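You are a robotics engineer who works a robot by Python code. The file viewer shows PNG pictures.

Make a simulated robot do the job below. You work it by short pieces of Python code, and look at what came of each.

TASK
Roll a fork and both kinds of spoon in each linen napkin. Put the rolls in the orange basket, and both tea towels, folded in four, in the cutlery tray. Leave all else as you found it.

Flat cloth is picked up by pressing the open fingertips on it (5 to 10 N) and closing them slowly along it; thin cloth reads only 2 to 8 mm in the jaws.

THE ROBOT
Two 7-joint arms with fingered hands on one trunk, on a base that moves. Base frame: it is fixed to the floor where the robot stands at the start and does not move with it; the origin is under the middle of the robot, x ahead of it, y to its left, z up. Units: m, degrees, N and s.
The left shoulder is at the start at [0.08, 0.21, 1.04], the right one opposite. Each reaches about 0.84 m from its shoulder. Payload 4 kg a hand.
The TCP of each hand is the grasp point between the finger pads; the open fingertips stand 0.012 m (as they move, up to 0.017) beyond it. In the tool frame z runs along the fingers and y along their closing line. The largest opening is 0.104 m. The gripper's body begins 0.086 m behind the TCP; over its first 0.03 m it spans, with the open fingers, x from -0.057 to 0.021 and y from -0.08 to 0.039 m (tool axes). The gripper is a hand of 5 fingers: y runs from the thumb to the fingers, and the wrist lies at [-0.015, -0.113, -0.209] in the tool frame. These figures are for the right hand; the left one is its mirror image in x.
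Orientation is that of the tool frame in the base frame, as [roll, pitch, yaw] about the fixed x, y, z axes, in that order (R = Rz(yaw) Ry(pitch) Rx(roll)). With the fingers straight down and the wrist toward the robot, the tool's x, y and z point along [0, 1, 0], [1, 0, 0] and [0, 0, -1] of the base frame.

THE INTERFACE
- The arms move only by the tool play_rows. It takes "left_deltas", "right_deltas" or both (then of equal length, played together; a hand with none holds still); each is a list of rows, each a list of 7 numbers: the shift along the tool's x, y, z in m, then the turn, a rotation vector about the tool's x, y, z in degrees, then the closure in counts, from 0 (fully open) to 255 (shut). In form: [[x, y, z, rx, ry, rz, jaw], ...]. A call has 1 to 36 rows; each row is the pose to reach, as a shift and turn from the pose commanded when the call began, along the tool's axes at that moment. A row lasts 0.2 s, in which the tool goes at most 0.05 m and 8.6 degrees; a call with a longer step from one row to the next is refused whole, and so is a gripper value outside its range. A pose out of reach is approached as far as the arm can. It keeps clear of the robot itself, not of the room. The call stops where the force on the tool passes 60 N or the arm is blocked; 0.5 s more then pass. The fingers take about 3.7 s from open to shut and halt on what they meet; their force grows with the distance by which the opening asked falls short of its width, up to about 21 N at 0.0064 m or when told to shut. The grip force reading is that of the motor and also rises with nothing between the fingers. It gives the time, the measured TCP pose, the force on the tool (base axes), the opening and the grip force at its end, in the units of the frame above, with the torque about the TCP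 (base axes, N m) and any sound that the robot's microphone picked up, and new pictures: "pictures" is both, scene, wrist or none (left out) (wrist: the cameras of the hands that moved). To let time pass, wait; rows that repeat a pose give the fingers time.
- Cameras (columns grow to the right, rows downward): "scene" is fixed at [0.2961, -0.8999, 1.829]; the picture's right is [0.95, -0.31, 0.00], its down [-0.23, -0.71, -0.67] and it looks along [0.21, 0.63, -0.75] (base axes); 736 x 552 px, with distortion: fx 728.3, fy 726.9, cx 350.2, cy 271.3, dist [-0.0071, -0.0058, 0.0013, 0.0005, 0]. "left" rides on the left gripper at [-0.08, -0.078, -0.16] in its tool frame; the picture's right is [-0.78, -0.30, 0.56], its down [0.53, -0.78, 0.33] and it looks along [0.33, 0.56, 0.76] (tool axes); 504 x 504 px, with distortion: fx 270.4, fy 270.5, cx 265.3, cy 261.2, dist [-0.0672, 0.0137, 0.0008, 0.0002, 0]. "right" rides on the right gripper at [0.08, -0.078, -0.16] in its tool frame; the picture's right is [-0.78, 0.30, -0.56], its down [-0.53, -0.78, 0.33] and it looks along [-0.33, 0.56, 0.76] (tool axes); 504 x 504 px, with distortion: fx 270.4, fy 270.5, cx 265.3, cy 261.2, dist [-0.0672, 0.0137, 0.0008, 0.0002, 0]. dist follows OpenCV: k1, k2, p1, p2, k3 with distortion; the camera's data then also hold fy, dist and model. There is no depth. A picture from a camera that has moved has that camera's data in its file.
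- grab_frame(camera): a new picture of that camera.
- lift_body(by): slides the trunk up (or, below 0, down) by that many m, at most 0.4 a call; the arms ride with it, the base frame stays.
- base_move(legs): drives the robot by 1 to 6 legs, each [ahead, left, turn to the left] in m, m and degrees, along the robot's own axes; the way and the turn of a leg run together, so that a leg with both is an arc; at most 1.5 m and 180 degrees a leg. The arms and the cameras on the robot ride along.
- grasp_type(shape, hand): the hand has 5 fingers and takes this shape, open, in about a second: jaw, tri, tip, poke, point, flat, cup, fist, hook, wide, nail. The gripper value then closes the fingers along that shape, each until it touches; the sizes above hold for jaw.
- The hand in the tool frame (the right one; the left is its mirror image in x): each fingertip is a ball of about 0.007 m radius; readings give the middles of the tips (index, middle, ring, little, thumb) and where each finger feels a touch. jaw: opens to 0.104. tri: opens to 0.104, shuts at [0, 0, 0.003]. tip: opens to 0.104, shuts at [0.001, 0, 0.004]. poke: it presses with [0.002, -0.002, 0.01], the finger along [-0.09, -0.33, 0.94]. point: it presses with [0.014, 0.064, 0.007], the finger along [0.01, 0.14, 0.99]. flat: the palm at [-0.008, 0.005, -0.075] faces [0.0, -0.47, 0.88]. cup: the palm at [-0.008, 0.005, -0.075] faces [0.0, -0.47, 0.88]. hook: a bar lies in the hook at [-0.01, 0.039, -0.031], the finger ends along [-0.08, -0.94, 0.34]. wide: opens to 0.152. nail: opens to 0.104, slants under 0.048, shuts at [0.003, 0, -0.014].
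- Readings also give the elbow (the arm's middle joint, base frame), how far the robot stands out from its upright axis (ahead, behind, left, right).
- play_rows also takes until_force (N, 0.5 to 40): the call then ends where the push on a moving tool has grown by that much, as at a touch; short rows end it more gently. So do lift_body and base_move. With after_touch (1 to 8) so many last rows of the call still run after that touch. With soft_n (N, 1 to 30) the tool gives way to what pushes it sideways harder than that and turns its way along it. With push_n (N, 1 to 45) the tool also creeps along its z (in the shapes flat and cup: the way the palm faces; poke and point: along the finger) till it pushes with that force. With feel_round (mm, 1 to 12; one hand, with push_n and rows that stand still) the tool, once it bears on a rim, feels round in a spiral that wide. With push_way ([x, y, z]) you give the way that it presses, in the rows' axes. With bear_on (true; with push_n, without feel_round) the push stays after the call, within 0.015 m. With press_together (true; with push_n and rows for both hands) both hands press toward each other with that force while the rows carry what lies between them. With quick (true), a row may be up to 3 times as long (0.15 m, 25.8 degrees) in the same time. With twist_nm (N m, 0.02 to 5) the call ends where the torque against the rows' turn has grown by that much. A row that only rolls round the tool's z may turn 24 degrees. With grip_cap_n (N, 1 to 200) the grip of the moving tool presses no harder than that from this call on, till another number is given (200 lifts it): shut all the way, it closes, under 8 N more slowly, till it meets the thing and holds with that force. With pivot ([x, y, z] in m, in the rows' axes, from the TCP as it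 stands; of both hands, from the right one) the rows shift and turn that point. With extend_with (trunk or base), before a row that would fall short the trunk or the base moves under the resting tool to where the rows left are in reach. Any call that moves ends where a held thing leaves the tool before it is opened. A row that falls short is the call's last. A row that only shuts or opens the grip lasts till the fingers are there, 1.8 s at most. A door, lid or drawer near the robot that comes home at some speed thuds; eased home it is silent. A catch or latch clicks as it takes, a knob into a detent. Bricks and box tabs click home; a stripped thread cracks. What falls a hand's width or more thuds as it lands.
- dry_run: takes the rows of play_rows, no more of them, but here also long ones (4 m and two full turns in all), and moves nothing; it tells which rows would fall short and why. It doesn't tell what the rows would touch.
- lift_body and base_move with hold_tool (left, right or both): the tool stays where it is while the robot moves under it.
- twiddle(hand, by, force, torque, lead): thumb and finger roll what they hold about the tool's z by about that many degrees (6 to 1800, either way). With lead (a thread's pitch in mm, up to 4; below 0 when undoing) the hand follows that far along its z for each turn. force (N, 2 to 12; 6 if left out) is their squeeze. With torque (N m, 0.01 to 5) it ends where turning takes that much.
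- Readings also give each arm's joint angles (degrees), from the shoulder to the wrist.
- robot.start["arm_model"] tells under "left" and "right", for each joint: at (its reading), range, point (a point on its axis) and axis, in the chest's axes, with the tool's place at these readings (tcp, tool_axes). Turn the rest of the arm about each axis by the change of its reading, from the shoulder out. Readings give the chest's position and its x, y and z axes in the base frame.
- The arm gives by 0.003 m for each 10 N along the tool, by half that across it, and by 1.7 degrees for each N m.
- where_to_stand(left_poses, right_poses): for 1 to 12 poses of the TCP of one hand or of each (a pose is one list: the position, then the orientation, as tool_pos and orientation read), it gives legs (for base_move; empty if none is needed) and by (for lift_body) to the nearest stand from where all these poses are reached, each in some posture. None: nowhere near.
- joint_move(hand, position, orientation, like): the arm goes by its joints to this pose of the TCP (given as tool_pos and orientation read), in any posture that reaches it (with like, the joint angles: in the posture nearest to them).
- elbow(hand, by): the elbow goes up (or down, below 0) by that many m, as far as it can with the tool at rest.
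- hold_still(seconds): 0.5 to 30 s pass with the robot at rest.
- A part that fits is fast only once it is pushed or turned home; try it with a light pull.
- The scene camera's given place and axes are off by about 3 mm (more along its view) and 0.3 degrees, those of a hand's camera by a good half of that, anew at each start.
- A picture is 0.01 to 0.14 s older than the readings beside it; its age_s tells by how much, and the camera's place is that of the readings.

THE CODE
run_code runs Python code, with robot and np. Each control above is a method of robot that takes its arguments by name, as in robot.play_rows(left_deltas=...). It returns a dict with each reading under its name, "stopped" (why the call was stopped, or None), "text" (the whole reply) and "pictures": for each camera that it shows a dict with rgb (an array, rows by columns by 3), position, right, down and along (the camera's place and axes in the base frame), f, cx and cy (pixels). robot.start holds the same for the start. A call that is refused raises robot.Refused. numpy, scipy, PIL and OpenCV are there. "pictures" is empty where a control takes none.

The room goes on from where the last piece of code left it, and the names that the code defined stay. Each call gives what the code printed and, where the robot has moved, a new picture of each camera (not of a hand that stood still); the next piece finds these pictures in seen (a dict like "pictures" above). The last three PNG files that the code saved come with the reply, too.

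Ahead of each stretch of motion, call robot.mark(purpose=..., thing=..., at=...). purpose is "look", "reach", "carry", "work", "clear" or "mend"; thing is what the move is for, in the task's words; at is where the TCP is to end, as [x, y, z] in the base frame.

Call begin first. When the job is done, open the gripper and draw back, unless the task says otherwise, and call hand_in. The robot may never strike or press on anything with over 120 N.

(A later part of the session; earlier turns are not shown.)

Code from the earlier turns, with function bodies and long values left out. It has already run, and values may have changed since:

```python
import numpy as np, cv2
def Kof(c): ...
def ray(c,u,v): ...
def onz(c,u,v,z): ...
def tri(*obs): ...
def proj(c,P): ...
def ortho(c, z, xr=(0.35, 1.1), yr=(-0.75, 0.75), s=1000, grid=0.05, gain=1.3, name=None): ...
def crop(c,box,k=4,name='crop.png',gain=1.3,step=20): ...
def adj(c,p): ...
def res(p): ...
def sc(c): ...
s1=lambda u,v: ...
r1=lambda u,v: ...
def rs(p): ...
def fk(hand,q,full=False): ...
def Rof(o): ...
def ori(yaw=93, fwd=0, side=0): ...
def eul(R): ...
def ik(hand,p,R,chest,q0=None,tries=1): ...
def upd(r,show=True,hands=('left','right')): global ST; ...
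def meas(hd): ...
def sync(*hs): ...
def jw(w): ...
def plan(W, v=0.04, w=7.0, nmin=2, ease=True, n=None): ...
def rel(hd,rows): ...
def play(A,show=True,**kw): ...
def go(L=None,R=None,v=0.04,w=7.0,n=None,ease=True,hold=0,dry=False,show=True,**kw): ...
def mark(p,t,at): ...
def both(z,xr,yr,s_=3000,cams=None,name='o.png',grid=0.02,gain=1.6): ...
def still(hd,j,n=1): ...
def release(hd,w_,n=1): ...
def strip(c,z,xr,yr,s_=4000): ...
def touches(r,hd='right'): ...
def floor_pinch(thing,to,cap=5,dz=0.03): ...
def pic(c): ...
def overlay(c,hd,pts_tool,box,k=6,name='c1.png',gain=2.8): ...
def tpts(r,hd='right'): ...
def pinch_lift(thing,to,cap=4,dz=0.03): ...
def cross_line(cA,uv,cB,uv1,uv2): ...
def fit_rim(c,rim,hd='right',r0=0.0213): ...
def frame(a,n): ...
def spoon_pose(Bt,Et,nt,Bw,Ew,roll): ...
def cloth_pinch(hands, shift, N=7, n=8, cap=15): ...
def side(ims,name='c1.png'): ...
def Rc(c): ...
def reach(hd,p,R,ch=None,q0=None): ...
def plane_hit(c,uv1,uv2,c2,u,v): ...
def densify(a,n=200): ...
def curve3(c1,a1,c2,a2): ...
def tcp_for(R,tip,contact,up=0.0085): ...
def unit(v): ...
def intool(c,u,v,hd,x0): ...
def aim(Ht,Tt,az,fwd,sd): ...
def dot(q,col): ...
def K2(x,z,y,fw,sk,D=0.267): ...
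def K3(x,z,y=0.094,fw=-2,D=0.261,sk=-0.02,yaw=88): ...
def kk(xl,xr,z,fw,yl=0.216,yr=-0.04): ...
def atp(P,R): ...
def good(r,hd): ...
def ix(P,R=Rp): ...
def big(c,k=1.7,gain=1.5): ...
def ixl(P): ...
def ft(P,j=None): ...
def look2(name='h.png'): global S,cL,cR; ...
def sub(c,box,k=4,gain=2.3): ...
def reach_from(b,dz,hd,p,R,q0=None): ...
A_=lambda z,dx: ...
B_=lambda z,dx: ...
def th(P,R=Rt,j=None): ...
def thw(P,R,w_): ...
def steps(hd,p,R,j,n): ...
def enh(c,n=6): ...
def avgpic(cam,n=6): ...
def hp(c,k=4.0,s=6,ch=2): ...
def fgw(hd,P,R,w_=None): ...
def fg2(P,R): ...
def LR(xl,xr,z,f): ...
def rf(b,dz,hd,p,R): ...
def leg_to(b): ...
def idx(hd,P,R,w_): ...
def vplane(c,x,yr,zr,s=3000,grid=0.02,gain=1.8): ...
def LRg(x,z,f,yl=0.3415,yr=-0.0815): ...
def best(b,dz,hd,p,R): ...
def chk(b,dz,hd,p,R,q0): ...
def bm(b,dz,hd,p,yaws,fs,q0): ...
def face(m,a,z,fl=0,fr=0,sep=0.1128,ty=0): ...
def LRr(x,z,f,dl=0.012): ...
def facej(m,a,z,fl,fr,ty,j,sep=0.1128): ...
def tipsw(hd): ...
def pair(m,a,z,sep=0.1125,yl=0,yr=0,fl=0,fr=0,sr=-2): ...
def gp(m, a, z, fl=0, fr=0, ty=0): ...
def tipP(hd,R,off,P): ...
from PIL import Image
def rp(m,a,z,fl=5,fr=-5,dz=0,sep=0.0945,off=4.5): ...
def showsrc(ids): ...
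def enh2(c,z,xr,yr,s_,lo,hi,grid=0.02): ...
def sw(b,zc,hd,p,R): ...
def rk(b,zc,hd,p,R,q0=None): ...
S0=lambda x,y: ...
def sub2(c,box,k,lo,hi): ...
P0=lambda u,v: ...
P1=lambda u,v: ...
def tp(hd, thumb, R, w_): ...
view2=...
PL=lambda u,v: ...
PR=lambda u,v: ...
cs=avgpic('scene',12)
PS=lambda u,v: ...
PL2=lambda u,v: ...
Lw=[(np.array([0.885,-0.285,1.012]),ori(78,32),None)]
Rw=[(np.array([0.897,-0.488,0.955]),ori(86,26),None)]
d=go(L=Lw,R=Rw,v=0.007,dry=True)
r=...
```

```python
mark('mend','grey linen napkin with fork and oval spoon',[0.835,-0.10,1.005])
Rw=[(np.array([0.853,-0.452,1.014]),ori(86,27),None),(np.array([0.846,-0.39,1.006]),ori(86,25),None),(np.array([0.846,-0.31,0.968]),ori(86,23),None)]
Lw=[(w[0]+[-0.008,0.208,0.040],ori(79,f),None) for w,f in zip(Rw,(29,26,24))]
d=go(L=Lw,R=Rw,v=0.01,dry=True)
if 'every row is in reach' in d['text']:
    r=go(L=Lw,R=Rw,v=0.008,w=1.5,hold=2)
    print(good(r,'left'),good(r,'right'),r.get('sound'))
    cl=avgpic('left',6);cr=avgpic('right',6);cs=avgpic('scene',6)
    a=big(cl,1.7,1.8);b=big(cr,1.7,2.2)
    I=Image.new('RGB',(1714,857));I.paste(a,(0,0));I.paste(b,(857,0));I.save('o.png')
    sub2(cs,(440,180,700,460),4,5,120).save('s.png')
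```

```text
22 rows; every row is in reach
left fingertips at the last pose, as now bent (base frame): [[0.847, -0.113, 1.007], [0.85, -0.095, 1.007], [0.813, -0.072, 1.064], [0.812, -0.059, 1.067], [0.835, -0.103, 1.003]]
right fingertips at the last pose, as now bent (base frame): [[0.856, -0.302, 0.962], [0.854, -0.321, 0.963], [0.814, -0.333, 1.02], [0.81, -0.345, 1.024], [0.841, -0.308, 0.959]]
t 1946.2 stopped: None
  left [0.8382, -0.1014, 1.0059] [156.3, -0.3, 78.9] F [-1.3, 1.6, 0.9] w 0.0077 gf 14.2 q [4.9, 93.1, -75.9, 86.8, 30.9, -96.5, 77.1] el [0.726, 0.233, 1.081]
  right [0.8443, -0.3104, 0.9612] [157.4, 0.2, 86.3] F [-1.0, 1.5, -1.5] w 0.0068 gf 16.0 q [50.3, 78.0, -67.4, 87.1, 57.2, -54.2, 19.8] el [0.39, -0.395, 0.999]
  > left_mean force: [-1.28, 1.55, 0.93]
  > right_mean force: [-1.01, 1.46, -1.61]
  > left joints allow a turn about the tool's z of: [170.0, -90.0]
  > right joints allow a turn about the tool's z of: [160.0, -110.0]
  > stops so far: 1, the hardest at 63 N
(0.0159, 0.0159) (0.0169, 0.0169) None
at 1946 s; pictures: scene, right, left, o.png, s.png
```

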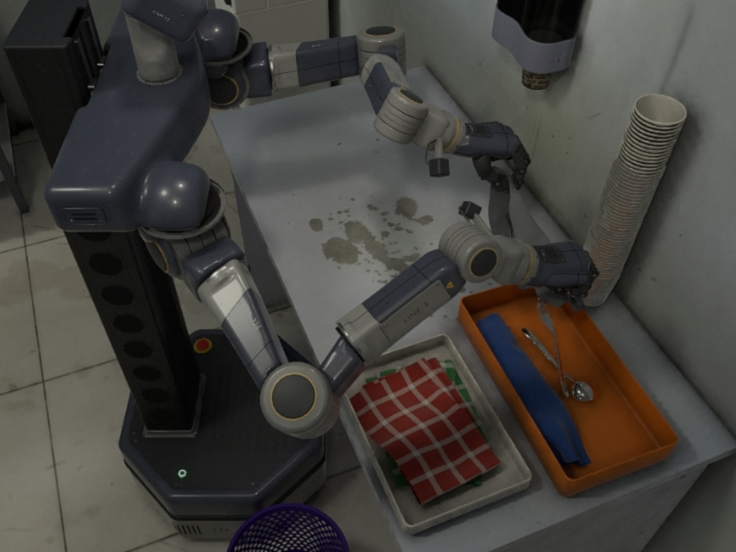

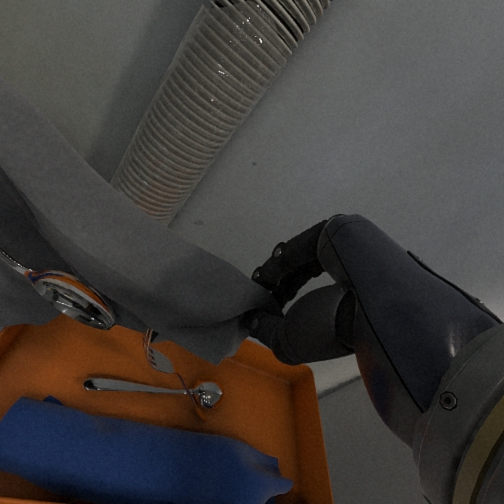

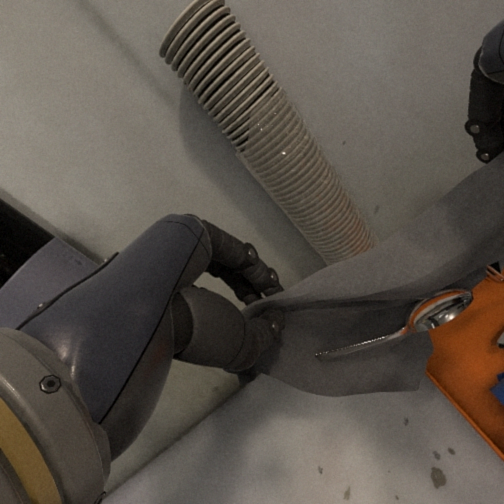

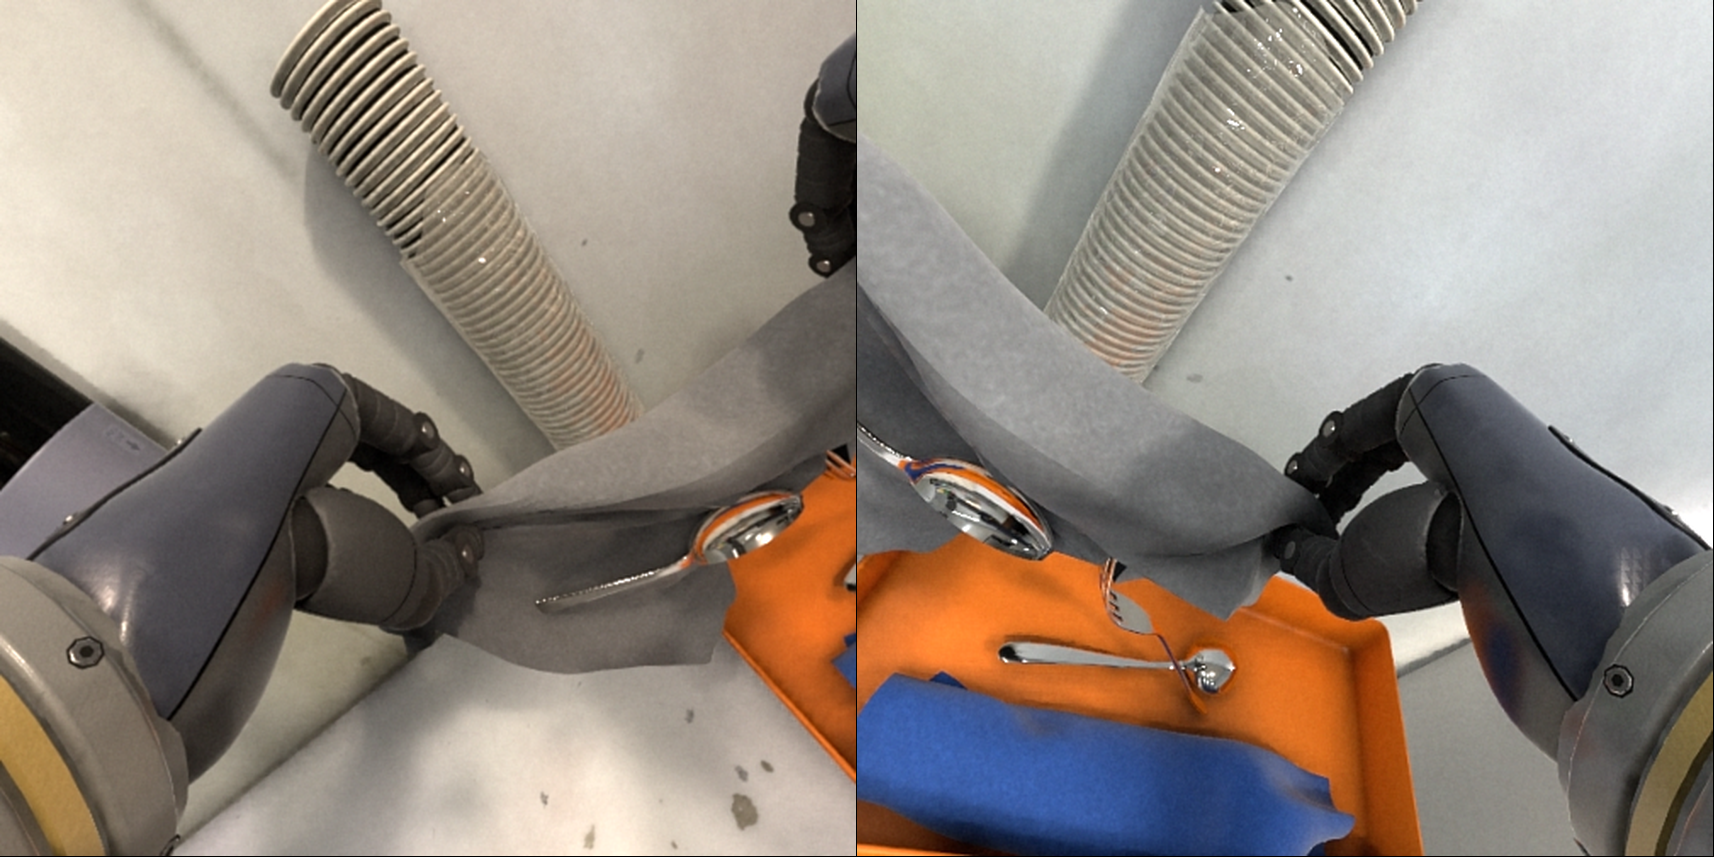

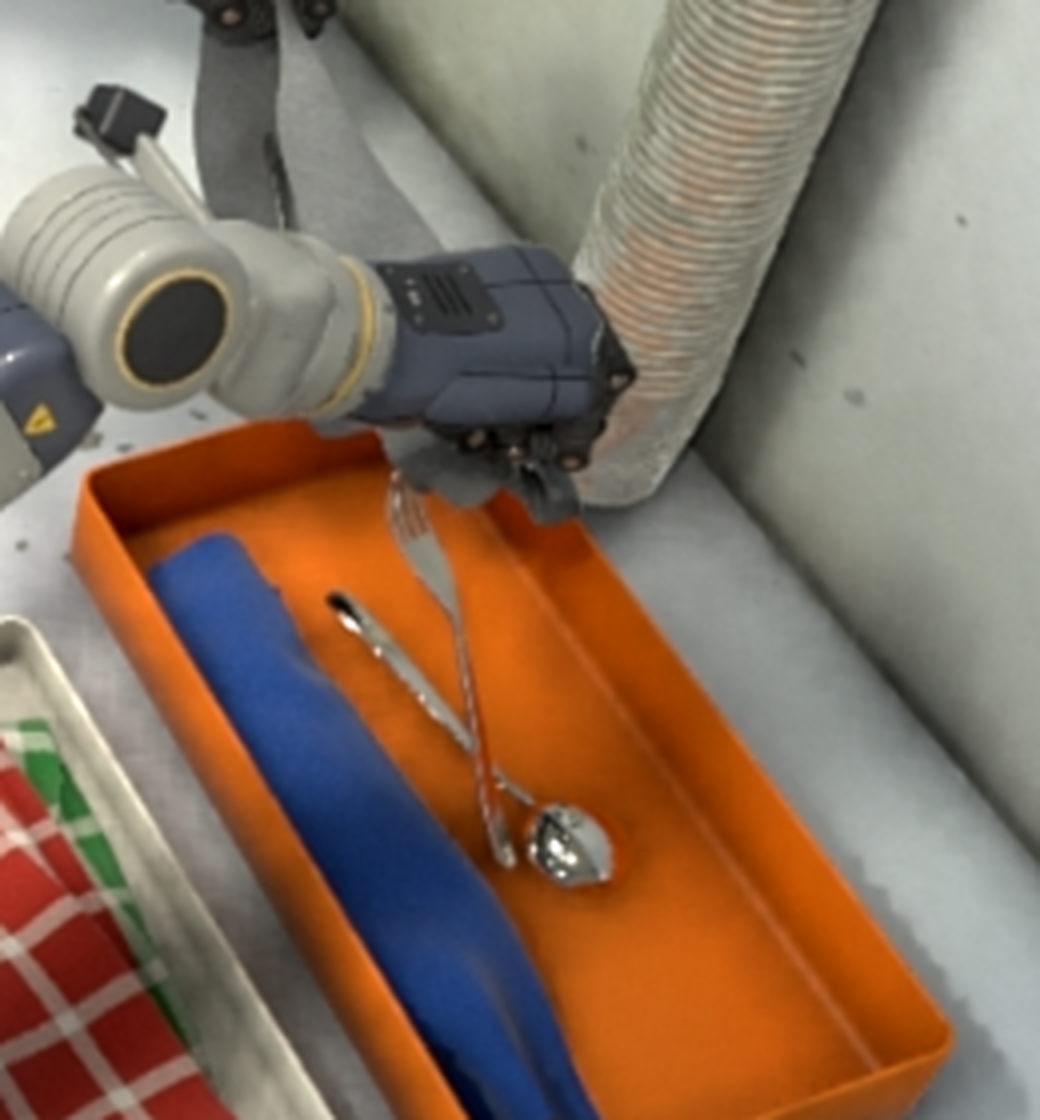

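```python
Rw=[(np.array([0.842,-0.19,0.942]),ori(87,18),None),(np.array([0.835,-0.08,0.930]),ori(88,14),None),(np.array([0.822,0.025,0.925]),ori(90,11),None)]
Lw=[(w[0]+[-0.008,0.208,0.036],ori(y_,f),None) for w,f,y_ in zip(Rw,(18,13,9),(81,83,85))]
d=go(L=Lw,R=Rw,v=0.012,dry=True)
if 'every row is in reach' in d['text']:
    mark('mend','grey linen napkin with fork and oval spoon',Lw[1][0])
    r=go(L=Lw[:2],R=Rw[:2],v=0.009,w=1.5,hold=1)
    print(good(r,'left'),good(r,'right'),r.get('sound'))
    cl=avgpic('left',6);cr=avgpic('right',6);cs=avgpic('scene',6)
    a=big(cl,1.7,1.8);b=big(cr,1.7,2.2)
    I=Image.new('RGB',(1714,857));I.paste(a,(0,0));I.paste(b,(857,0));I.save('o.png')
    sub2(cs,(420,140,680,420),4,5,140).save('s.png')
```

```text
31 rows; every row is in reach
left fingertips at the last pose, as now bent (base frame): [[0.823, 0.223, 0.958], [0.824, 0.241, 0.958], [0.801, 0.259, 1.024], [0.8, 0.271, 1.028], [0.809, 0.232, 0.958]]
right fingertips at the last pose, as now bent (base frame): [[0.829, 0.034, 0.916], [0.829, 0.015, 0.917], [0.802, 0.0, 0.981], [0.8, -0.012, 0.986], [0.814, 0.027, 0.916]]
t 1953.2 stopped: None
  left [0.8266, 0.128, 0.9637] [167.5, -0.1, 83.0] F [-2.4, 0.8, 0.6] w 0.0077 gf 14.0 q [46.2, 83.5, -67.2, 117.0, 44.9, -98.8, 66.9] el [0.683, 0.439, 1.028]
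  right [0.8325, -0.0806, 0.9232] [166.3, 0.2, 88.3] F [-1.3, 0.5, -1.2] w 0.0068 gf 15.6 q [23.4, 79.6, -73.7, 96.0, 40.7, -75.3, 52.5] el [0.507, -0.326, 1.01]
  > left joints allow a turn about the tool's z of: [180.0, -50.0]
  > right joints allow a turn about the tool's z of: [150.0, -150.0]
  > stops so far: 1, the hardest at 63 N
(0.0159, 0.0159) (0.0169, 0.0169) None
at 1953 s; pictures: scene, right, left, o.png, s.png
```

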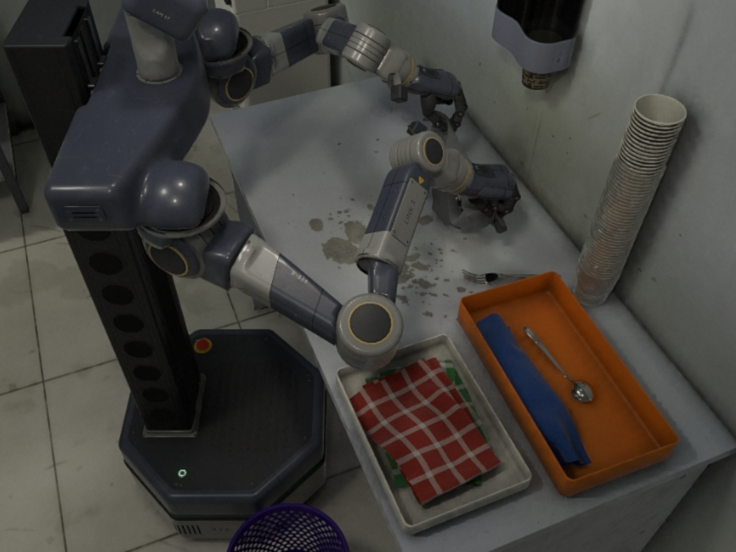

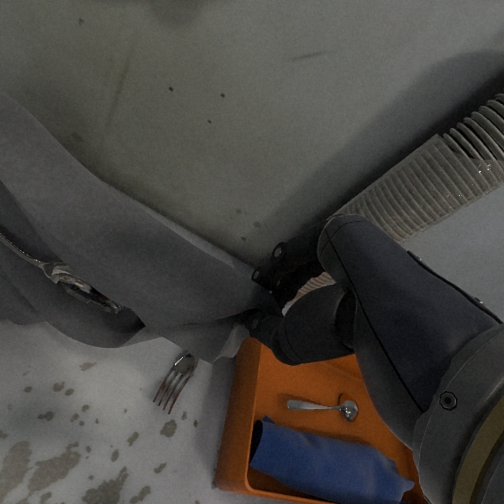

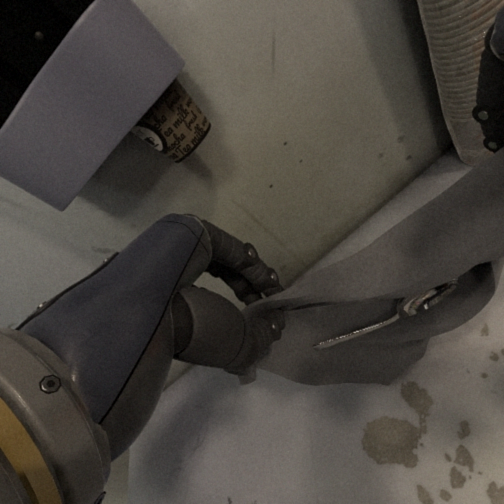

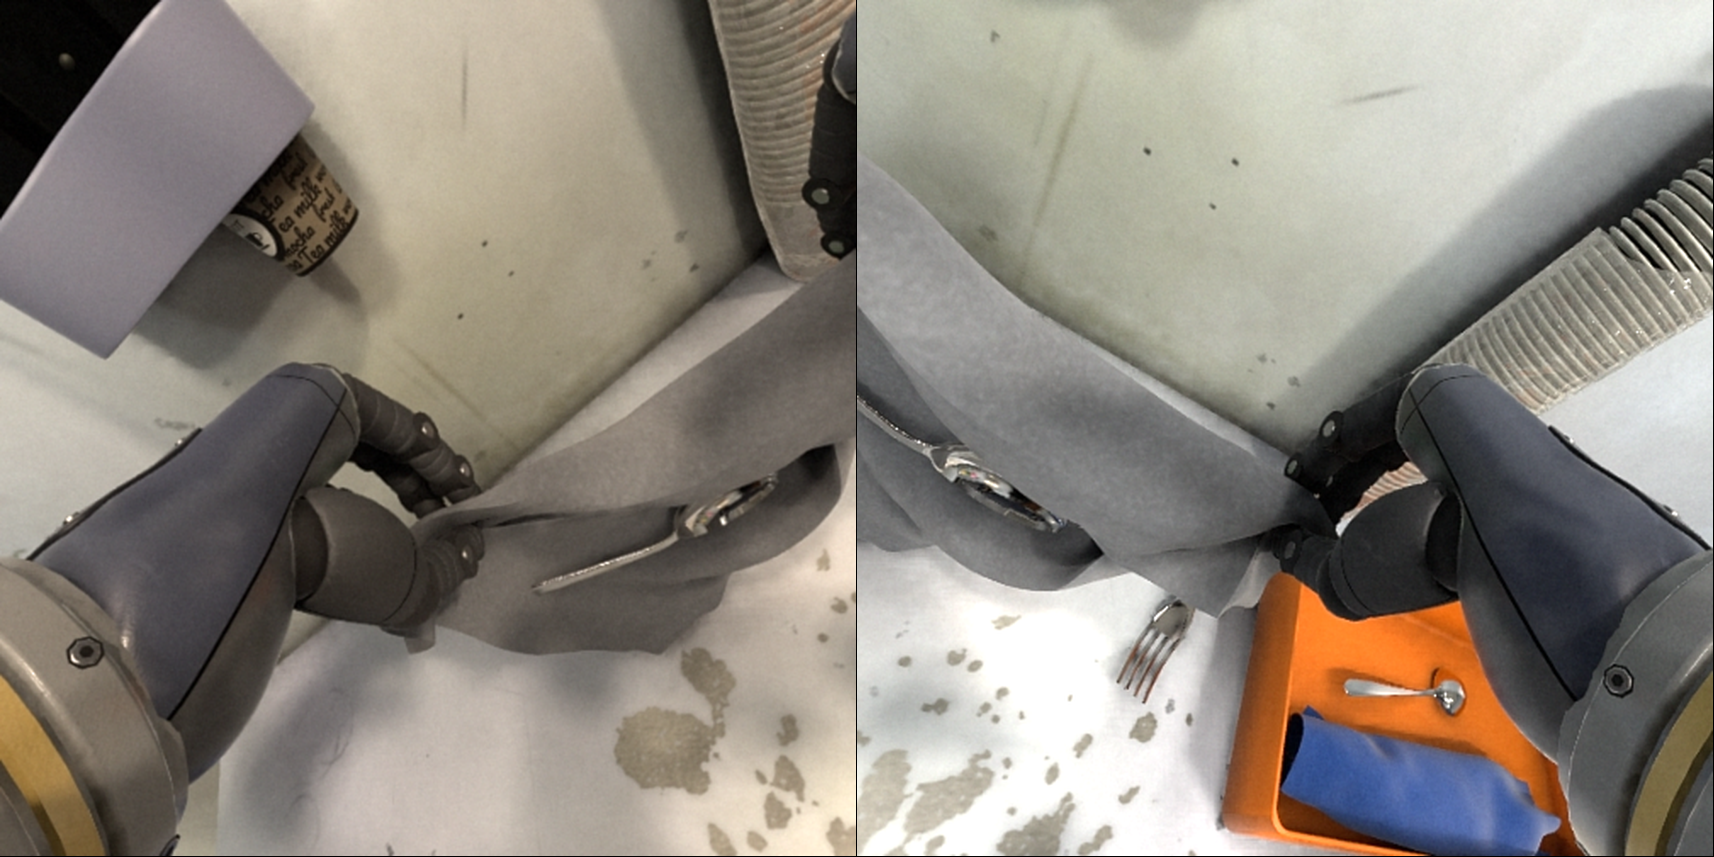

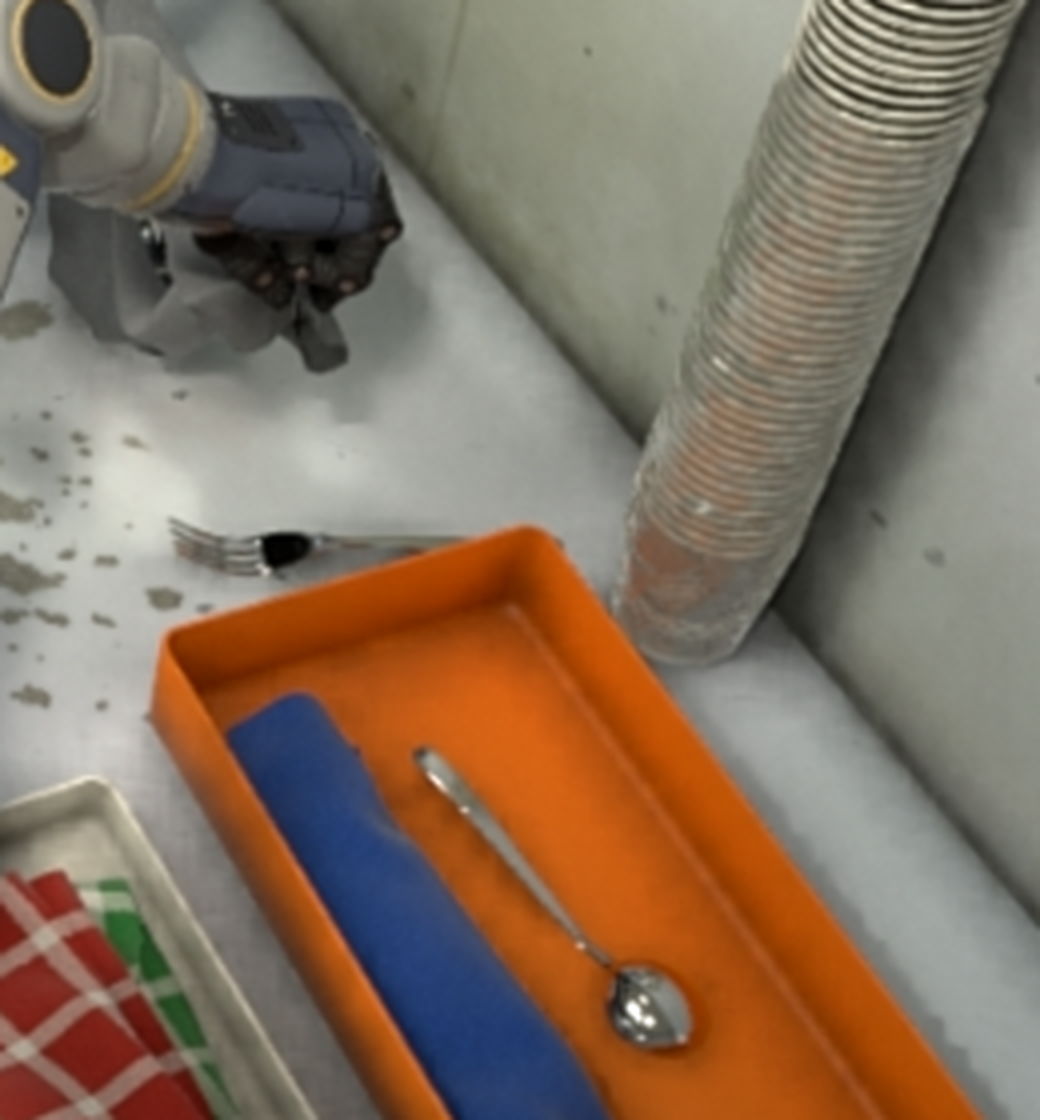

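```python
mark('mend','grey linen napkin with oval spoon',[0.58,0.25,1.03])
r=robot.base_move(legs=[leg_to((0.085,0.07,0))]);upd(r,False);sync();print(r['stopped'],r['robot x, y, heading'])
if not r['stopped']:
    r=robot.lift_body(by=0.063);upd(r,True);sync();print(r['chest position'])
    print(good(r,'left'),good(r,'right'))
    cl=avgpic('left',6);cr=avgpic('right',6);cs=avgpic('scene',6)
    a=big(cl,1.7,1.8);b=big(cr,1.7,2.2)
    I=Image.new('RGB',(1714,857));I.paste(a,(0,0));I.paste(b,(857,0));I.save('o.png')
    sub2(cs,(260,60,480,300),4,5,140).save('s.png')
```

```text
None [0.0754, 0.0716, -0.6]
t 1956.8 stopped: None
  left [0.5859, 0.2511, 1.0263] [167.5, -0.1, 100.4] F [-2.0, 0.6, 0.0] w 0.0077 gf 13.6 q [46.2, 83.5, -67.1, 117.1, 44.9, -98.9, 66.8] el [0.356, 0.5049, 1.09]
  right [0.6531, 0.0534, 0.9856] [166.6, 0.2, 105.6] F [-1.8, -0.3, -1.7] w 0.0068 gf 15.7 q [23.3, 79.7, -73.5, 96.0, 41.0, -75.6, 52.3] el [0.417, -0.277, 1.072]
  > stops so far: 1, the hardest at 63 N
[0.0819, 0.0712, 1.1318]
(0.0159, 0.0159) (0.0169, 0.0169)
at 1958 s; pictures: scene, right, left, o.png, s.png
```

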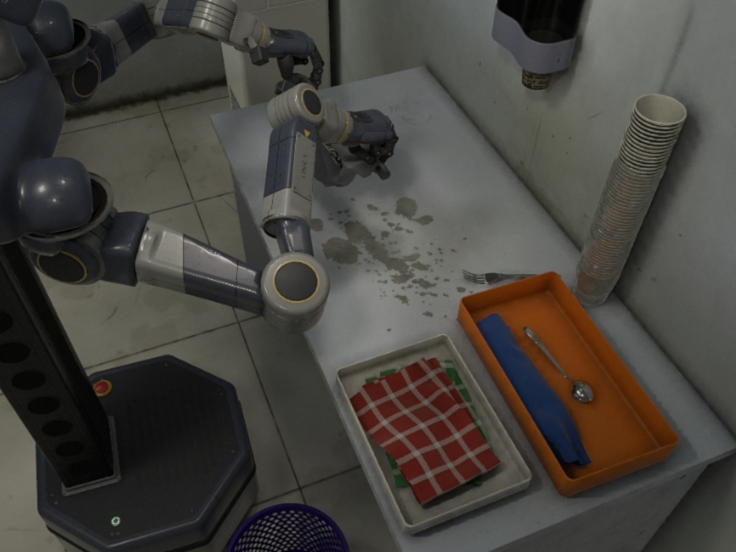

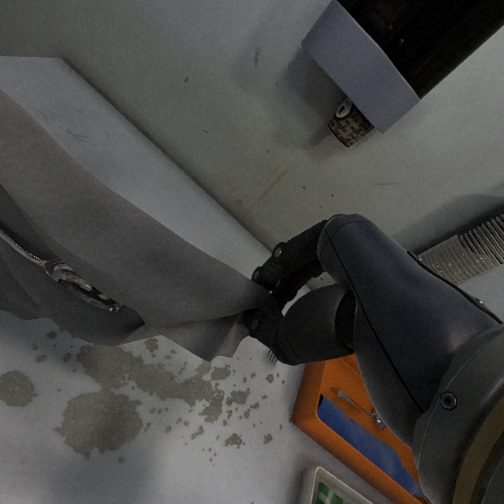

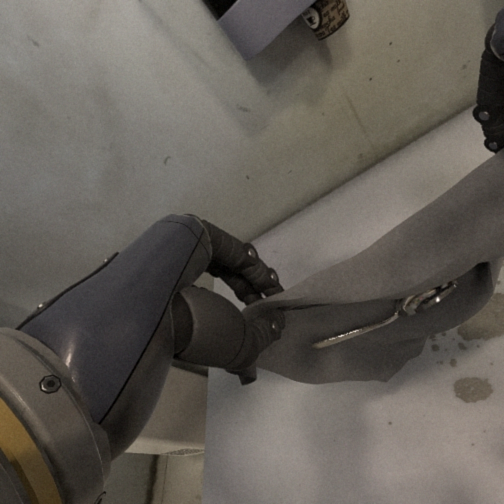

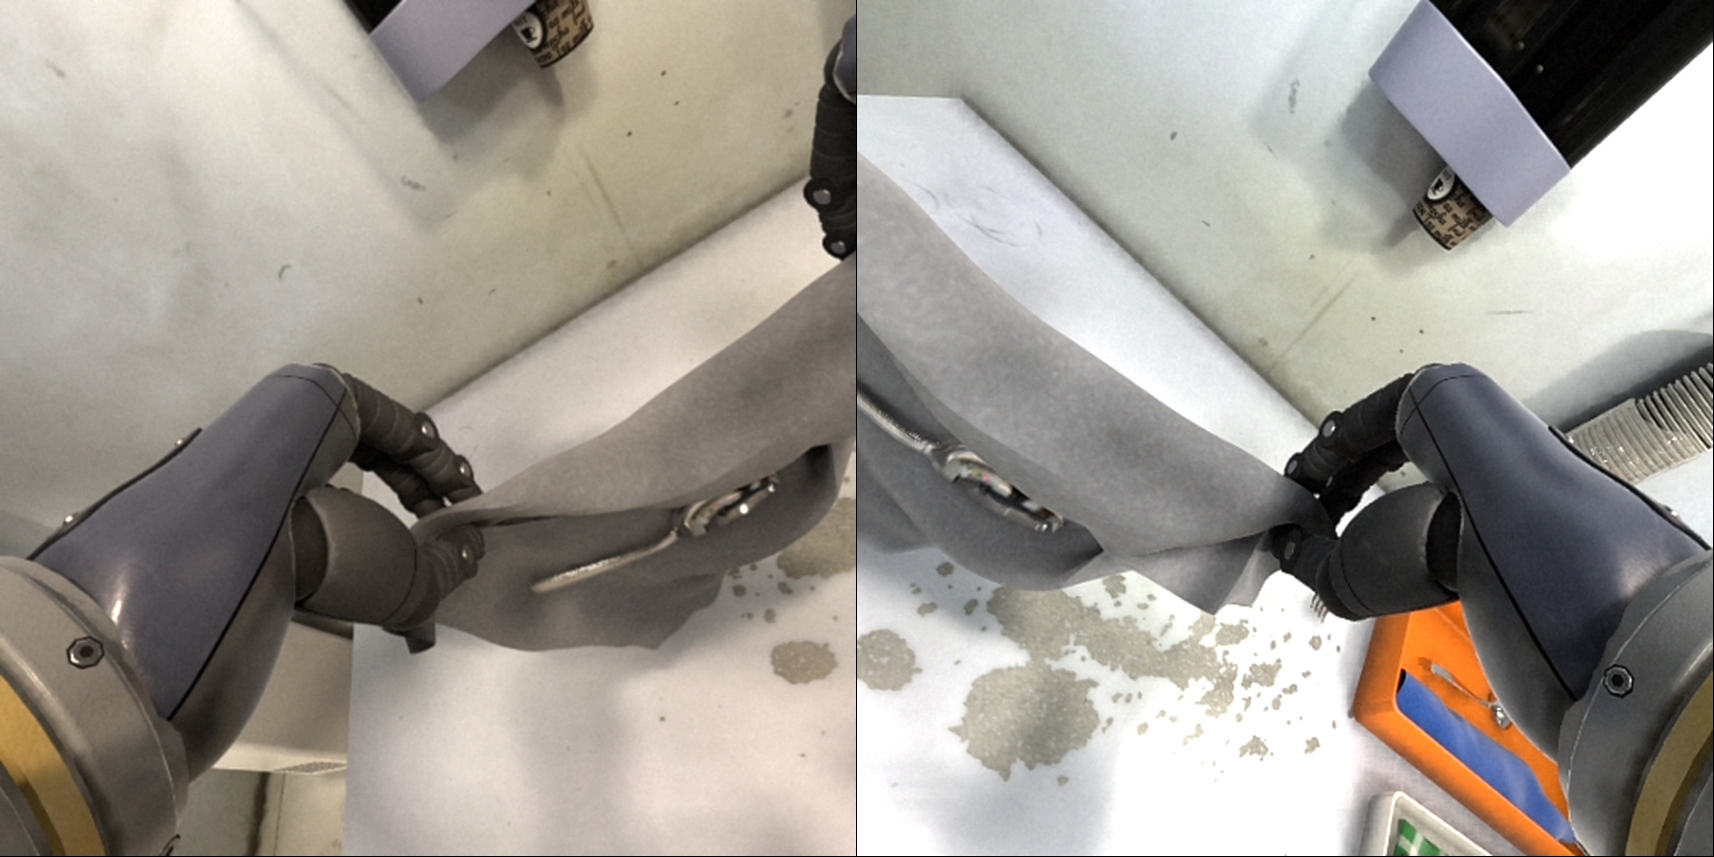

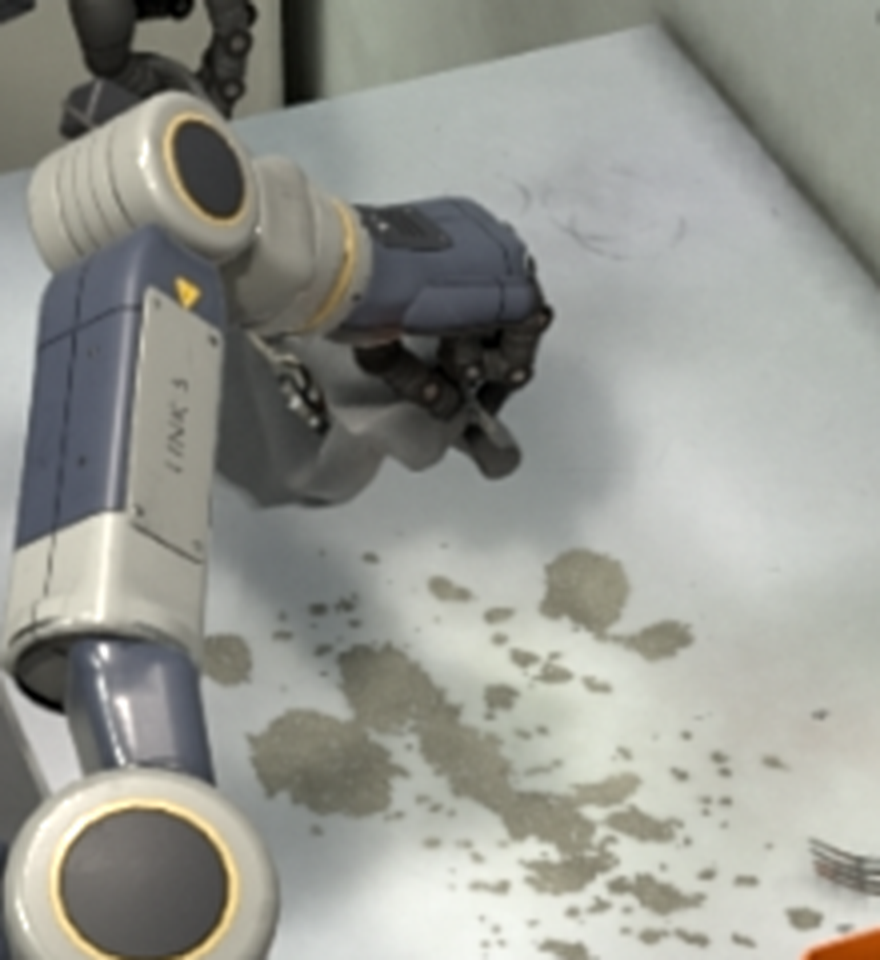

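```python
Lw=[(np.array([0.545,0.250,0.955]),ori(92,4),None),(np.array([0.58,0.250,0.895]),ori(90,3),None),(np.array([0.66,0.250,0.82]),ori(88,2),None),(np.array([0.735,0.248,0.785]),ori(86,2),None)]
Rw=[(np.array([0.555,0.042,0.92]),ori(96,4),None),(np.array([0.58,0.041,0.87]),ori(95,3),None),(np.array([0.64,0.041,0.81]),ori(94,2),None),(np.array([0.695,0.042,0.782]),ori(93,2),None)]
d=go(L=Lw,R=Rw,v=0.015,dry=True)
if 'every row is in reach' in d['text']:
    mark('mend','grey linen napkin with oval spoon',Lw[-1][0])
    r=go(L=Lw,R=Rw,v=0.013,w=3,hold=1)
    print(good(r,'left'),good(r,'right'),r.get('sound'))
    def view3(xr=(0.44,0.84),yr=(-0.06,0.38),z=0.755,s_=2000):
        global cl,cr,cs
        cl=avgpic('left',6);cr=avgpic('right',6);cs=avgpic('scene',6)
        a=big(cl,1.7,1.7);b=big(cr,1.7,2.0)
        I=Image.new('RGB',(1714,857));I.paste(a,(0,0));I.paste(b,(857,0));I.save('o.png')
        enh2(cs,z,xr,yr,s_,20,150).save('s.png')
    view3()
```

```text
28 rows; every row is in reach
left fingertips at the last pose, as now bent (base frame): [[0.745, 0.238, 0.783], [0.746, 0.256, 0.783], [0.731, 0.273, 0.852], [0.729, 0.285, 0.856], [0.731, 0.246, 0.785]]
right fingertips at the last pose, as now bent (base frame): [[0.705, 0.051, 0.779], [0.706, 0.032, 0.78], [0.689, 0.016, 0.847], [0.689, 0.004, 0.852], [0.69, 0.044, 0.781]]
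t 1964.5 stopped: None
  left [0.7355, 0.2475, 0.7856] [178.1, -0.2, 85.9] F [-1.6, -0.1, 2.6] w 0.0077 gf 13.4 q [35.4, 65.4, -84.5, 68.6, 42.0, -53.0, 38.0] el [0.373, 0.451, 1.006]
  right [0.6952, 0.0422, 0.7829] [177.7, -0.2, 93.0] F [-1.9, 0.7, -0.7] w 0.0068 gf 15.8 q [15.3, 65.0, -85.8, 70.3, 31.2, -62.7, 61.2] el [0.411, -0.234, 1.005]
  > left joints allow a turn about the tool's z of: [80.0, -100.0]
  > right joints allow a turn about the tool's z of: [80.0, -100.0]
  > stops so far: 1, the hardest at 63 N
(0.0159, 0.0159) (0.0173, 0.0173) None
at 1964 s; pictures: scene, right, left, o.png, s.png
```

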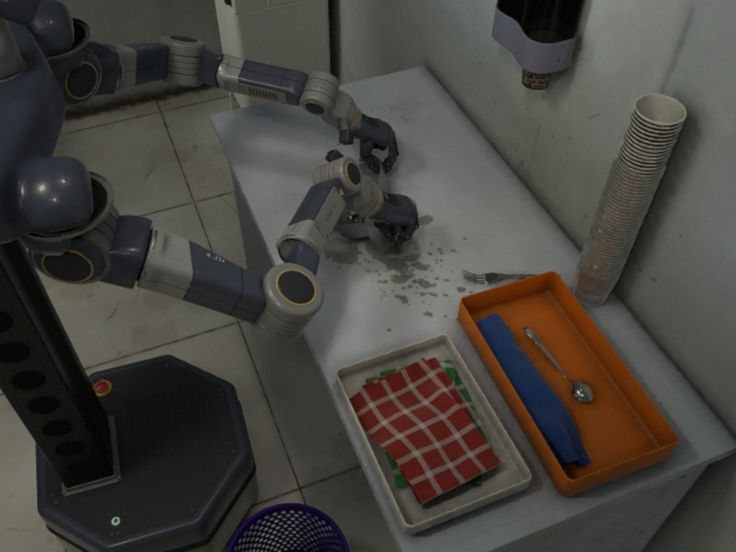

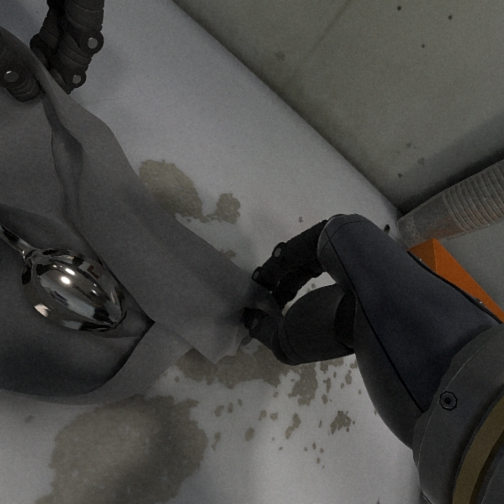

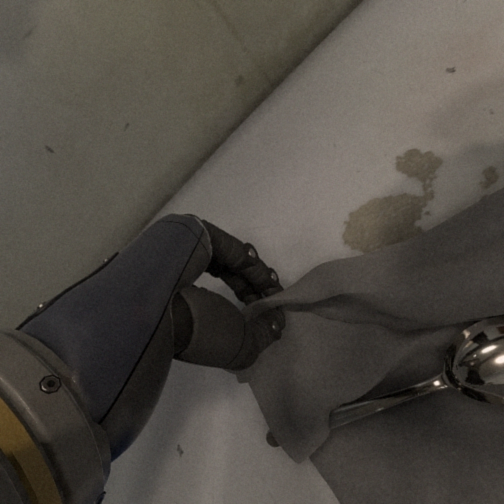

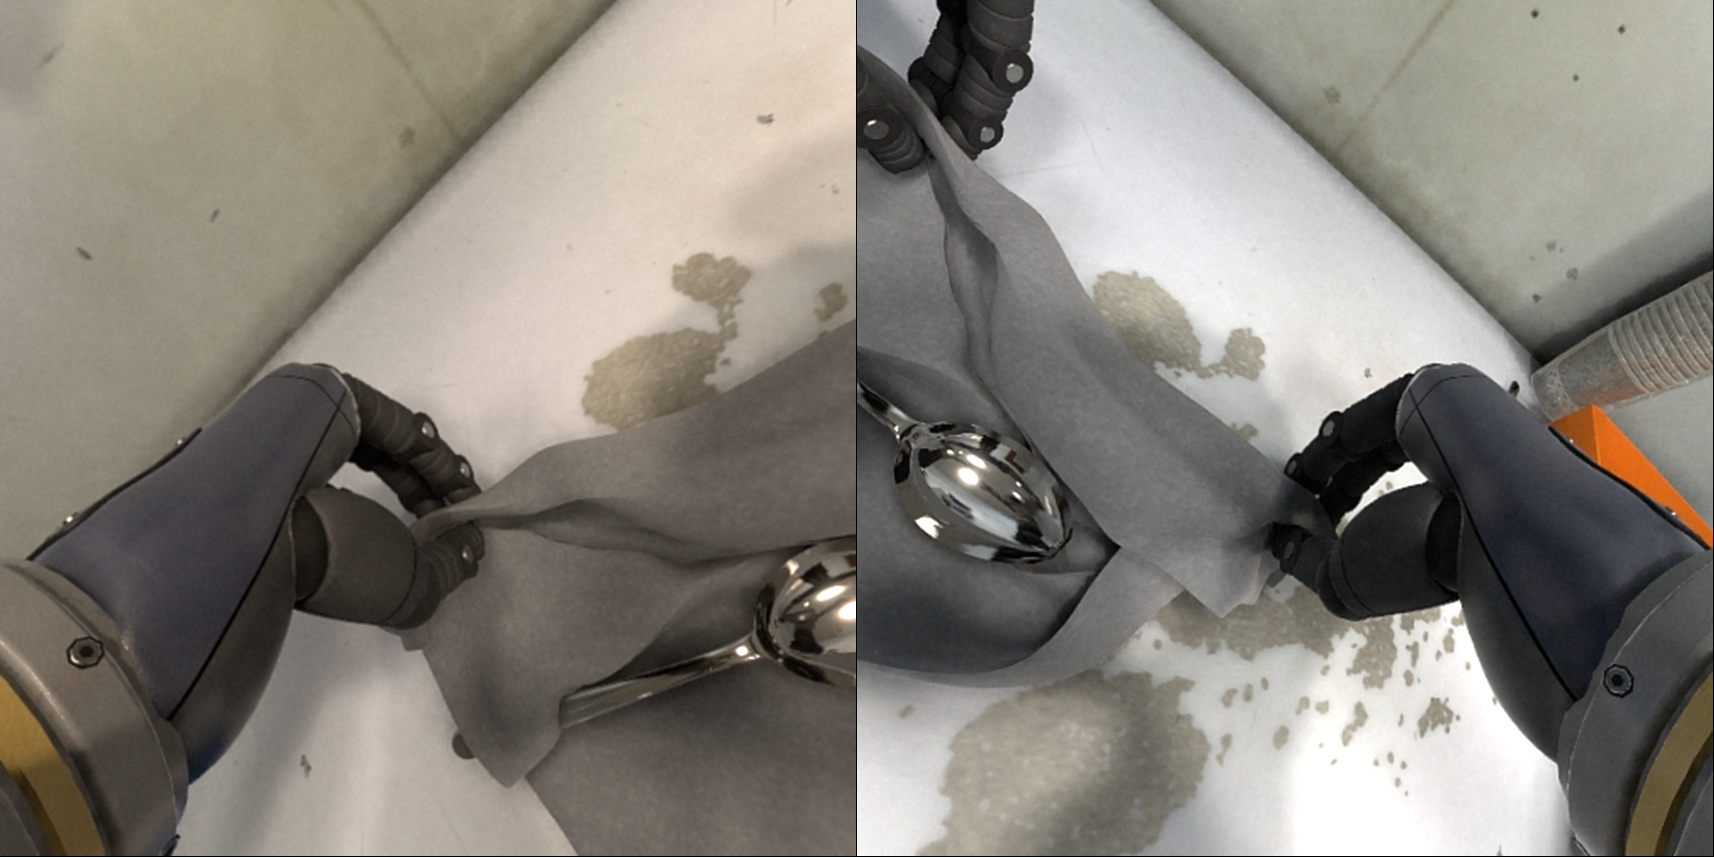

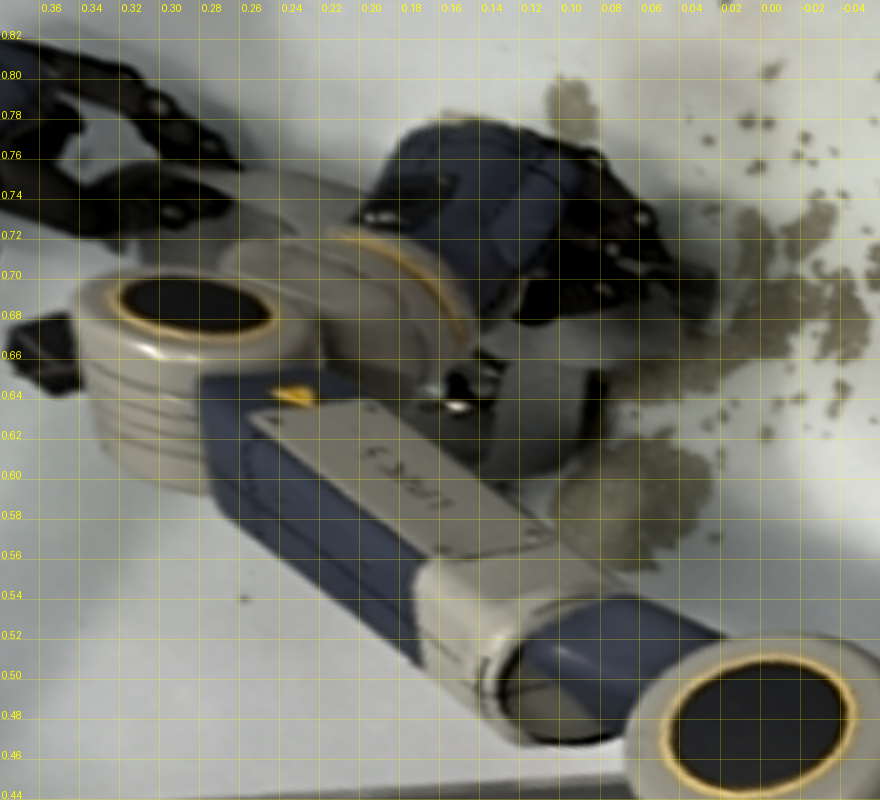

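```python
showsrc([424,425,427,429,432,433,434,435,436])
```

```text
## 424
mark('clear','oval spoon',[0.52,0.36,0.85])
r=play(still('left',jw(0.028),1),show=False,grip_cap_n=15)
p,R=CMD['left']
r=go(L=[(p+[0,0,0.035],R,None),((0.56,0.25,0.85),ori(92,0),jw(0.04)),((0.51,0.37,0.85),ori(80,0),jw(0.045))],v=0.04)
mark('reach','round spoon',[0.58,-0.47,0.80])
r=robot.grasp_type(shape='nail',hand='right');upd(r,False);JAW['right']=0;sync('right')
Rr=ori(17,0)
r=go(R=[(atp((0.60,-0.44,0.88),ori(35,3)),ori(35,3),jw(0.04)),(atp((0.58,-0.470,0.815),Rr),Rr,jw(0.018))],v=0.04)
look2()
side([big(cR,1.8,1.5),sub(S,(230,130,480,330),4,1.8)],'c1.png')
## 425
Rr=ori(17,5)
mark('reach','round spoon',atp((0.5805,-0.470,0.763),Rr))
r=go(R=[(atp((0.5805,-0.4695,0.785),Rr),Rr,jw(0.014)),(atp((0.5805,-0.4695,0.7635),Rr),Rr,jw(0.014))],v=0.015)
p,R=CMD['right']
r=play({'right':[(p,R,j) for j in (240,255,255,255)]},grip_cap_n=5)
mark('carry','round spoon',[0.59,0.15,0.78])
r=play({'right':[(p+[0,0,0.006*i],R,255) for i in range(1,8)]})
look2()
side([crop(cR,(60,160,360,420),3,None,2.2,10),crop(S,(390,410,520,530),7,None,2.0,10)],'c1.png')
## 427
mark('mend','round spoon',atp((0.578,-0.464,0.7635),ori(24,5)))
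r=go(R=[(atp((0.579,-0.467,0.785),ori(20,5)),ori(20,5),255),(atp((0.578,-0.464,0.7635),ori(24,5)),ori(24,5),255)],v=0.009)
look2()
side([crop(cR,(60,160,360,420),3,None,2.6,10),crop(S,(390,410,520,530),7,None,2.0,10)],'c1.png')
## 429
E,e=tri((S,480.5,449),(cR,106,200.5));print(E,e)
p,R=meas('right');T=p+R.apply([0.0035,0,-0.0155]);print(T,np.linalg.norm(E-T),np.degrees(np.arctan2(*(E-T)[[1,0]])))
d=(E-T)*[1,1,0];d/=np.linalg.norm(d)
sh=-d*(0.1195-np.linalg.norm(E-T));print(sh)
p,R=CMD['right']
mark('carry','round spoon',[0.59,0.15,0.78])
rows=[(p+sh,R,255),(p+sh,R,255)]+[(p+sh+d*0.001*i+[0,0,0.004*i],R,255) for i in range(1,6)]
r=play({'right':rows})
look2()
side([crop(cR,(60,160,360,420),3,None,2.6,10),crop(S,(390,410,520,530),7,None,2.0,10)],'c1.png')
## 432
r=go(R=[(atp((0.5895,0.138,0.7775),Rr),Rr,255)],v=0.008)
mark('clear','round spoon',[0.56,0.15,0.80])
p,R=CMD['right']
r=play({'right':[(p,R,j) for j in (235,215,jw(0.034))]},grip_cap_n=15)
r=go(R=[(p+[0,0,0.035],R,None),((0.545,0.153,0.825),ori(88,0),None)],v=0.02)
look2()
side([big(cR,1.8,2.0),crop(S,(260,150,390,290),7,None,2.0,10)],'c1.png')
## 433
mark('reach','fork',[0.532,0.154,0.7633])
r=robot.grasp_type(shape='tri',hand='right');upd(r,False);JAW['right']=0;sync('right')
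Rr=ori(89,0)
r=go(R=[((0.536,0.154,0.80),Rr,jw(0.03)),((0.532,0.154,0.78),Rr,jw(0.014))],v=0.008,hold=3)
look2()
crop(cR,(150,230,350,400),6,'c1.png',2.4,10)
## 434
r=go(R=[((0.533,0.156,0.7638),Rr,None)],v=0.008)
p,R=CMD['right']
r=play({'right':[(p,R,j) for j in (240,255,255,255)]},grip_cap_n=6)
mark('carry','fork',[0.594,0.156,0.782])
r=play({'right':[(p+[0,0,0.005*i],R,255) for i in range(1,7)]})
look2()
side([big(cR,1.8,2.0),crop(S,(260,150,390,290),7,None,2.0,10)],'c1.png')
## 435
mark('mend','fork',[0.533,0.156,0.762])
p,R=CMD['right']
r=play({'right':[(p,R,jw(0.013))]},grip_cap_n=6,show=False)
r=go(R=[((0.5325,0.156,0.763),Rr,None)],v=0.008)
r=play(still('right',JAW['right'],2),push_n=3)
p,R=CMD['right']
r=play({'right':[(p,R,j) for j in (240,255,255,255)]},grip_cap_n=6,push_n=3)
p,R=CMD['right']
r=play({'right':[(p+[0,0,0.004*i],R,255) for i in range(1,7)]});sync('right')
look2()
side([big(cR,1.8,2.0),crop(S,(260,150,390,290),7,None,2.0,10)],'c1.png')
## 436
mark('carry','fork',[0.569,0.158,0.764])
Rr=ori(92,0)
r=go(R=[((0.546,0.158,0.774),ori(91,0),255),((0.556,0.158,0.765),Rr,255),((0.569,0.158,0.7642),Rr,255)],v=0.008)
look2()
side([big(cR,1.8,2.0),crop(S,(260,150,390,290),7,None,2.0,10)],'c1.png')
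at 1964 s; pictures: none, as the robot has not moved
```

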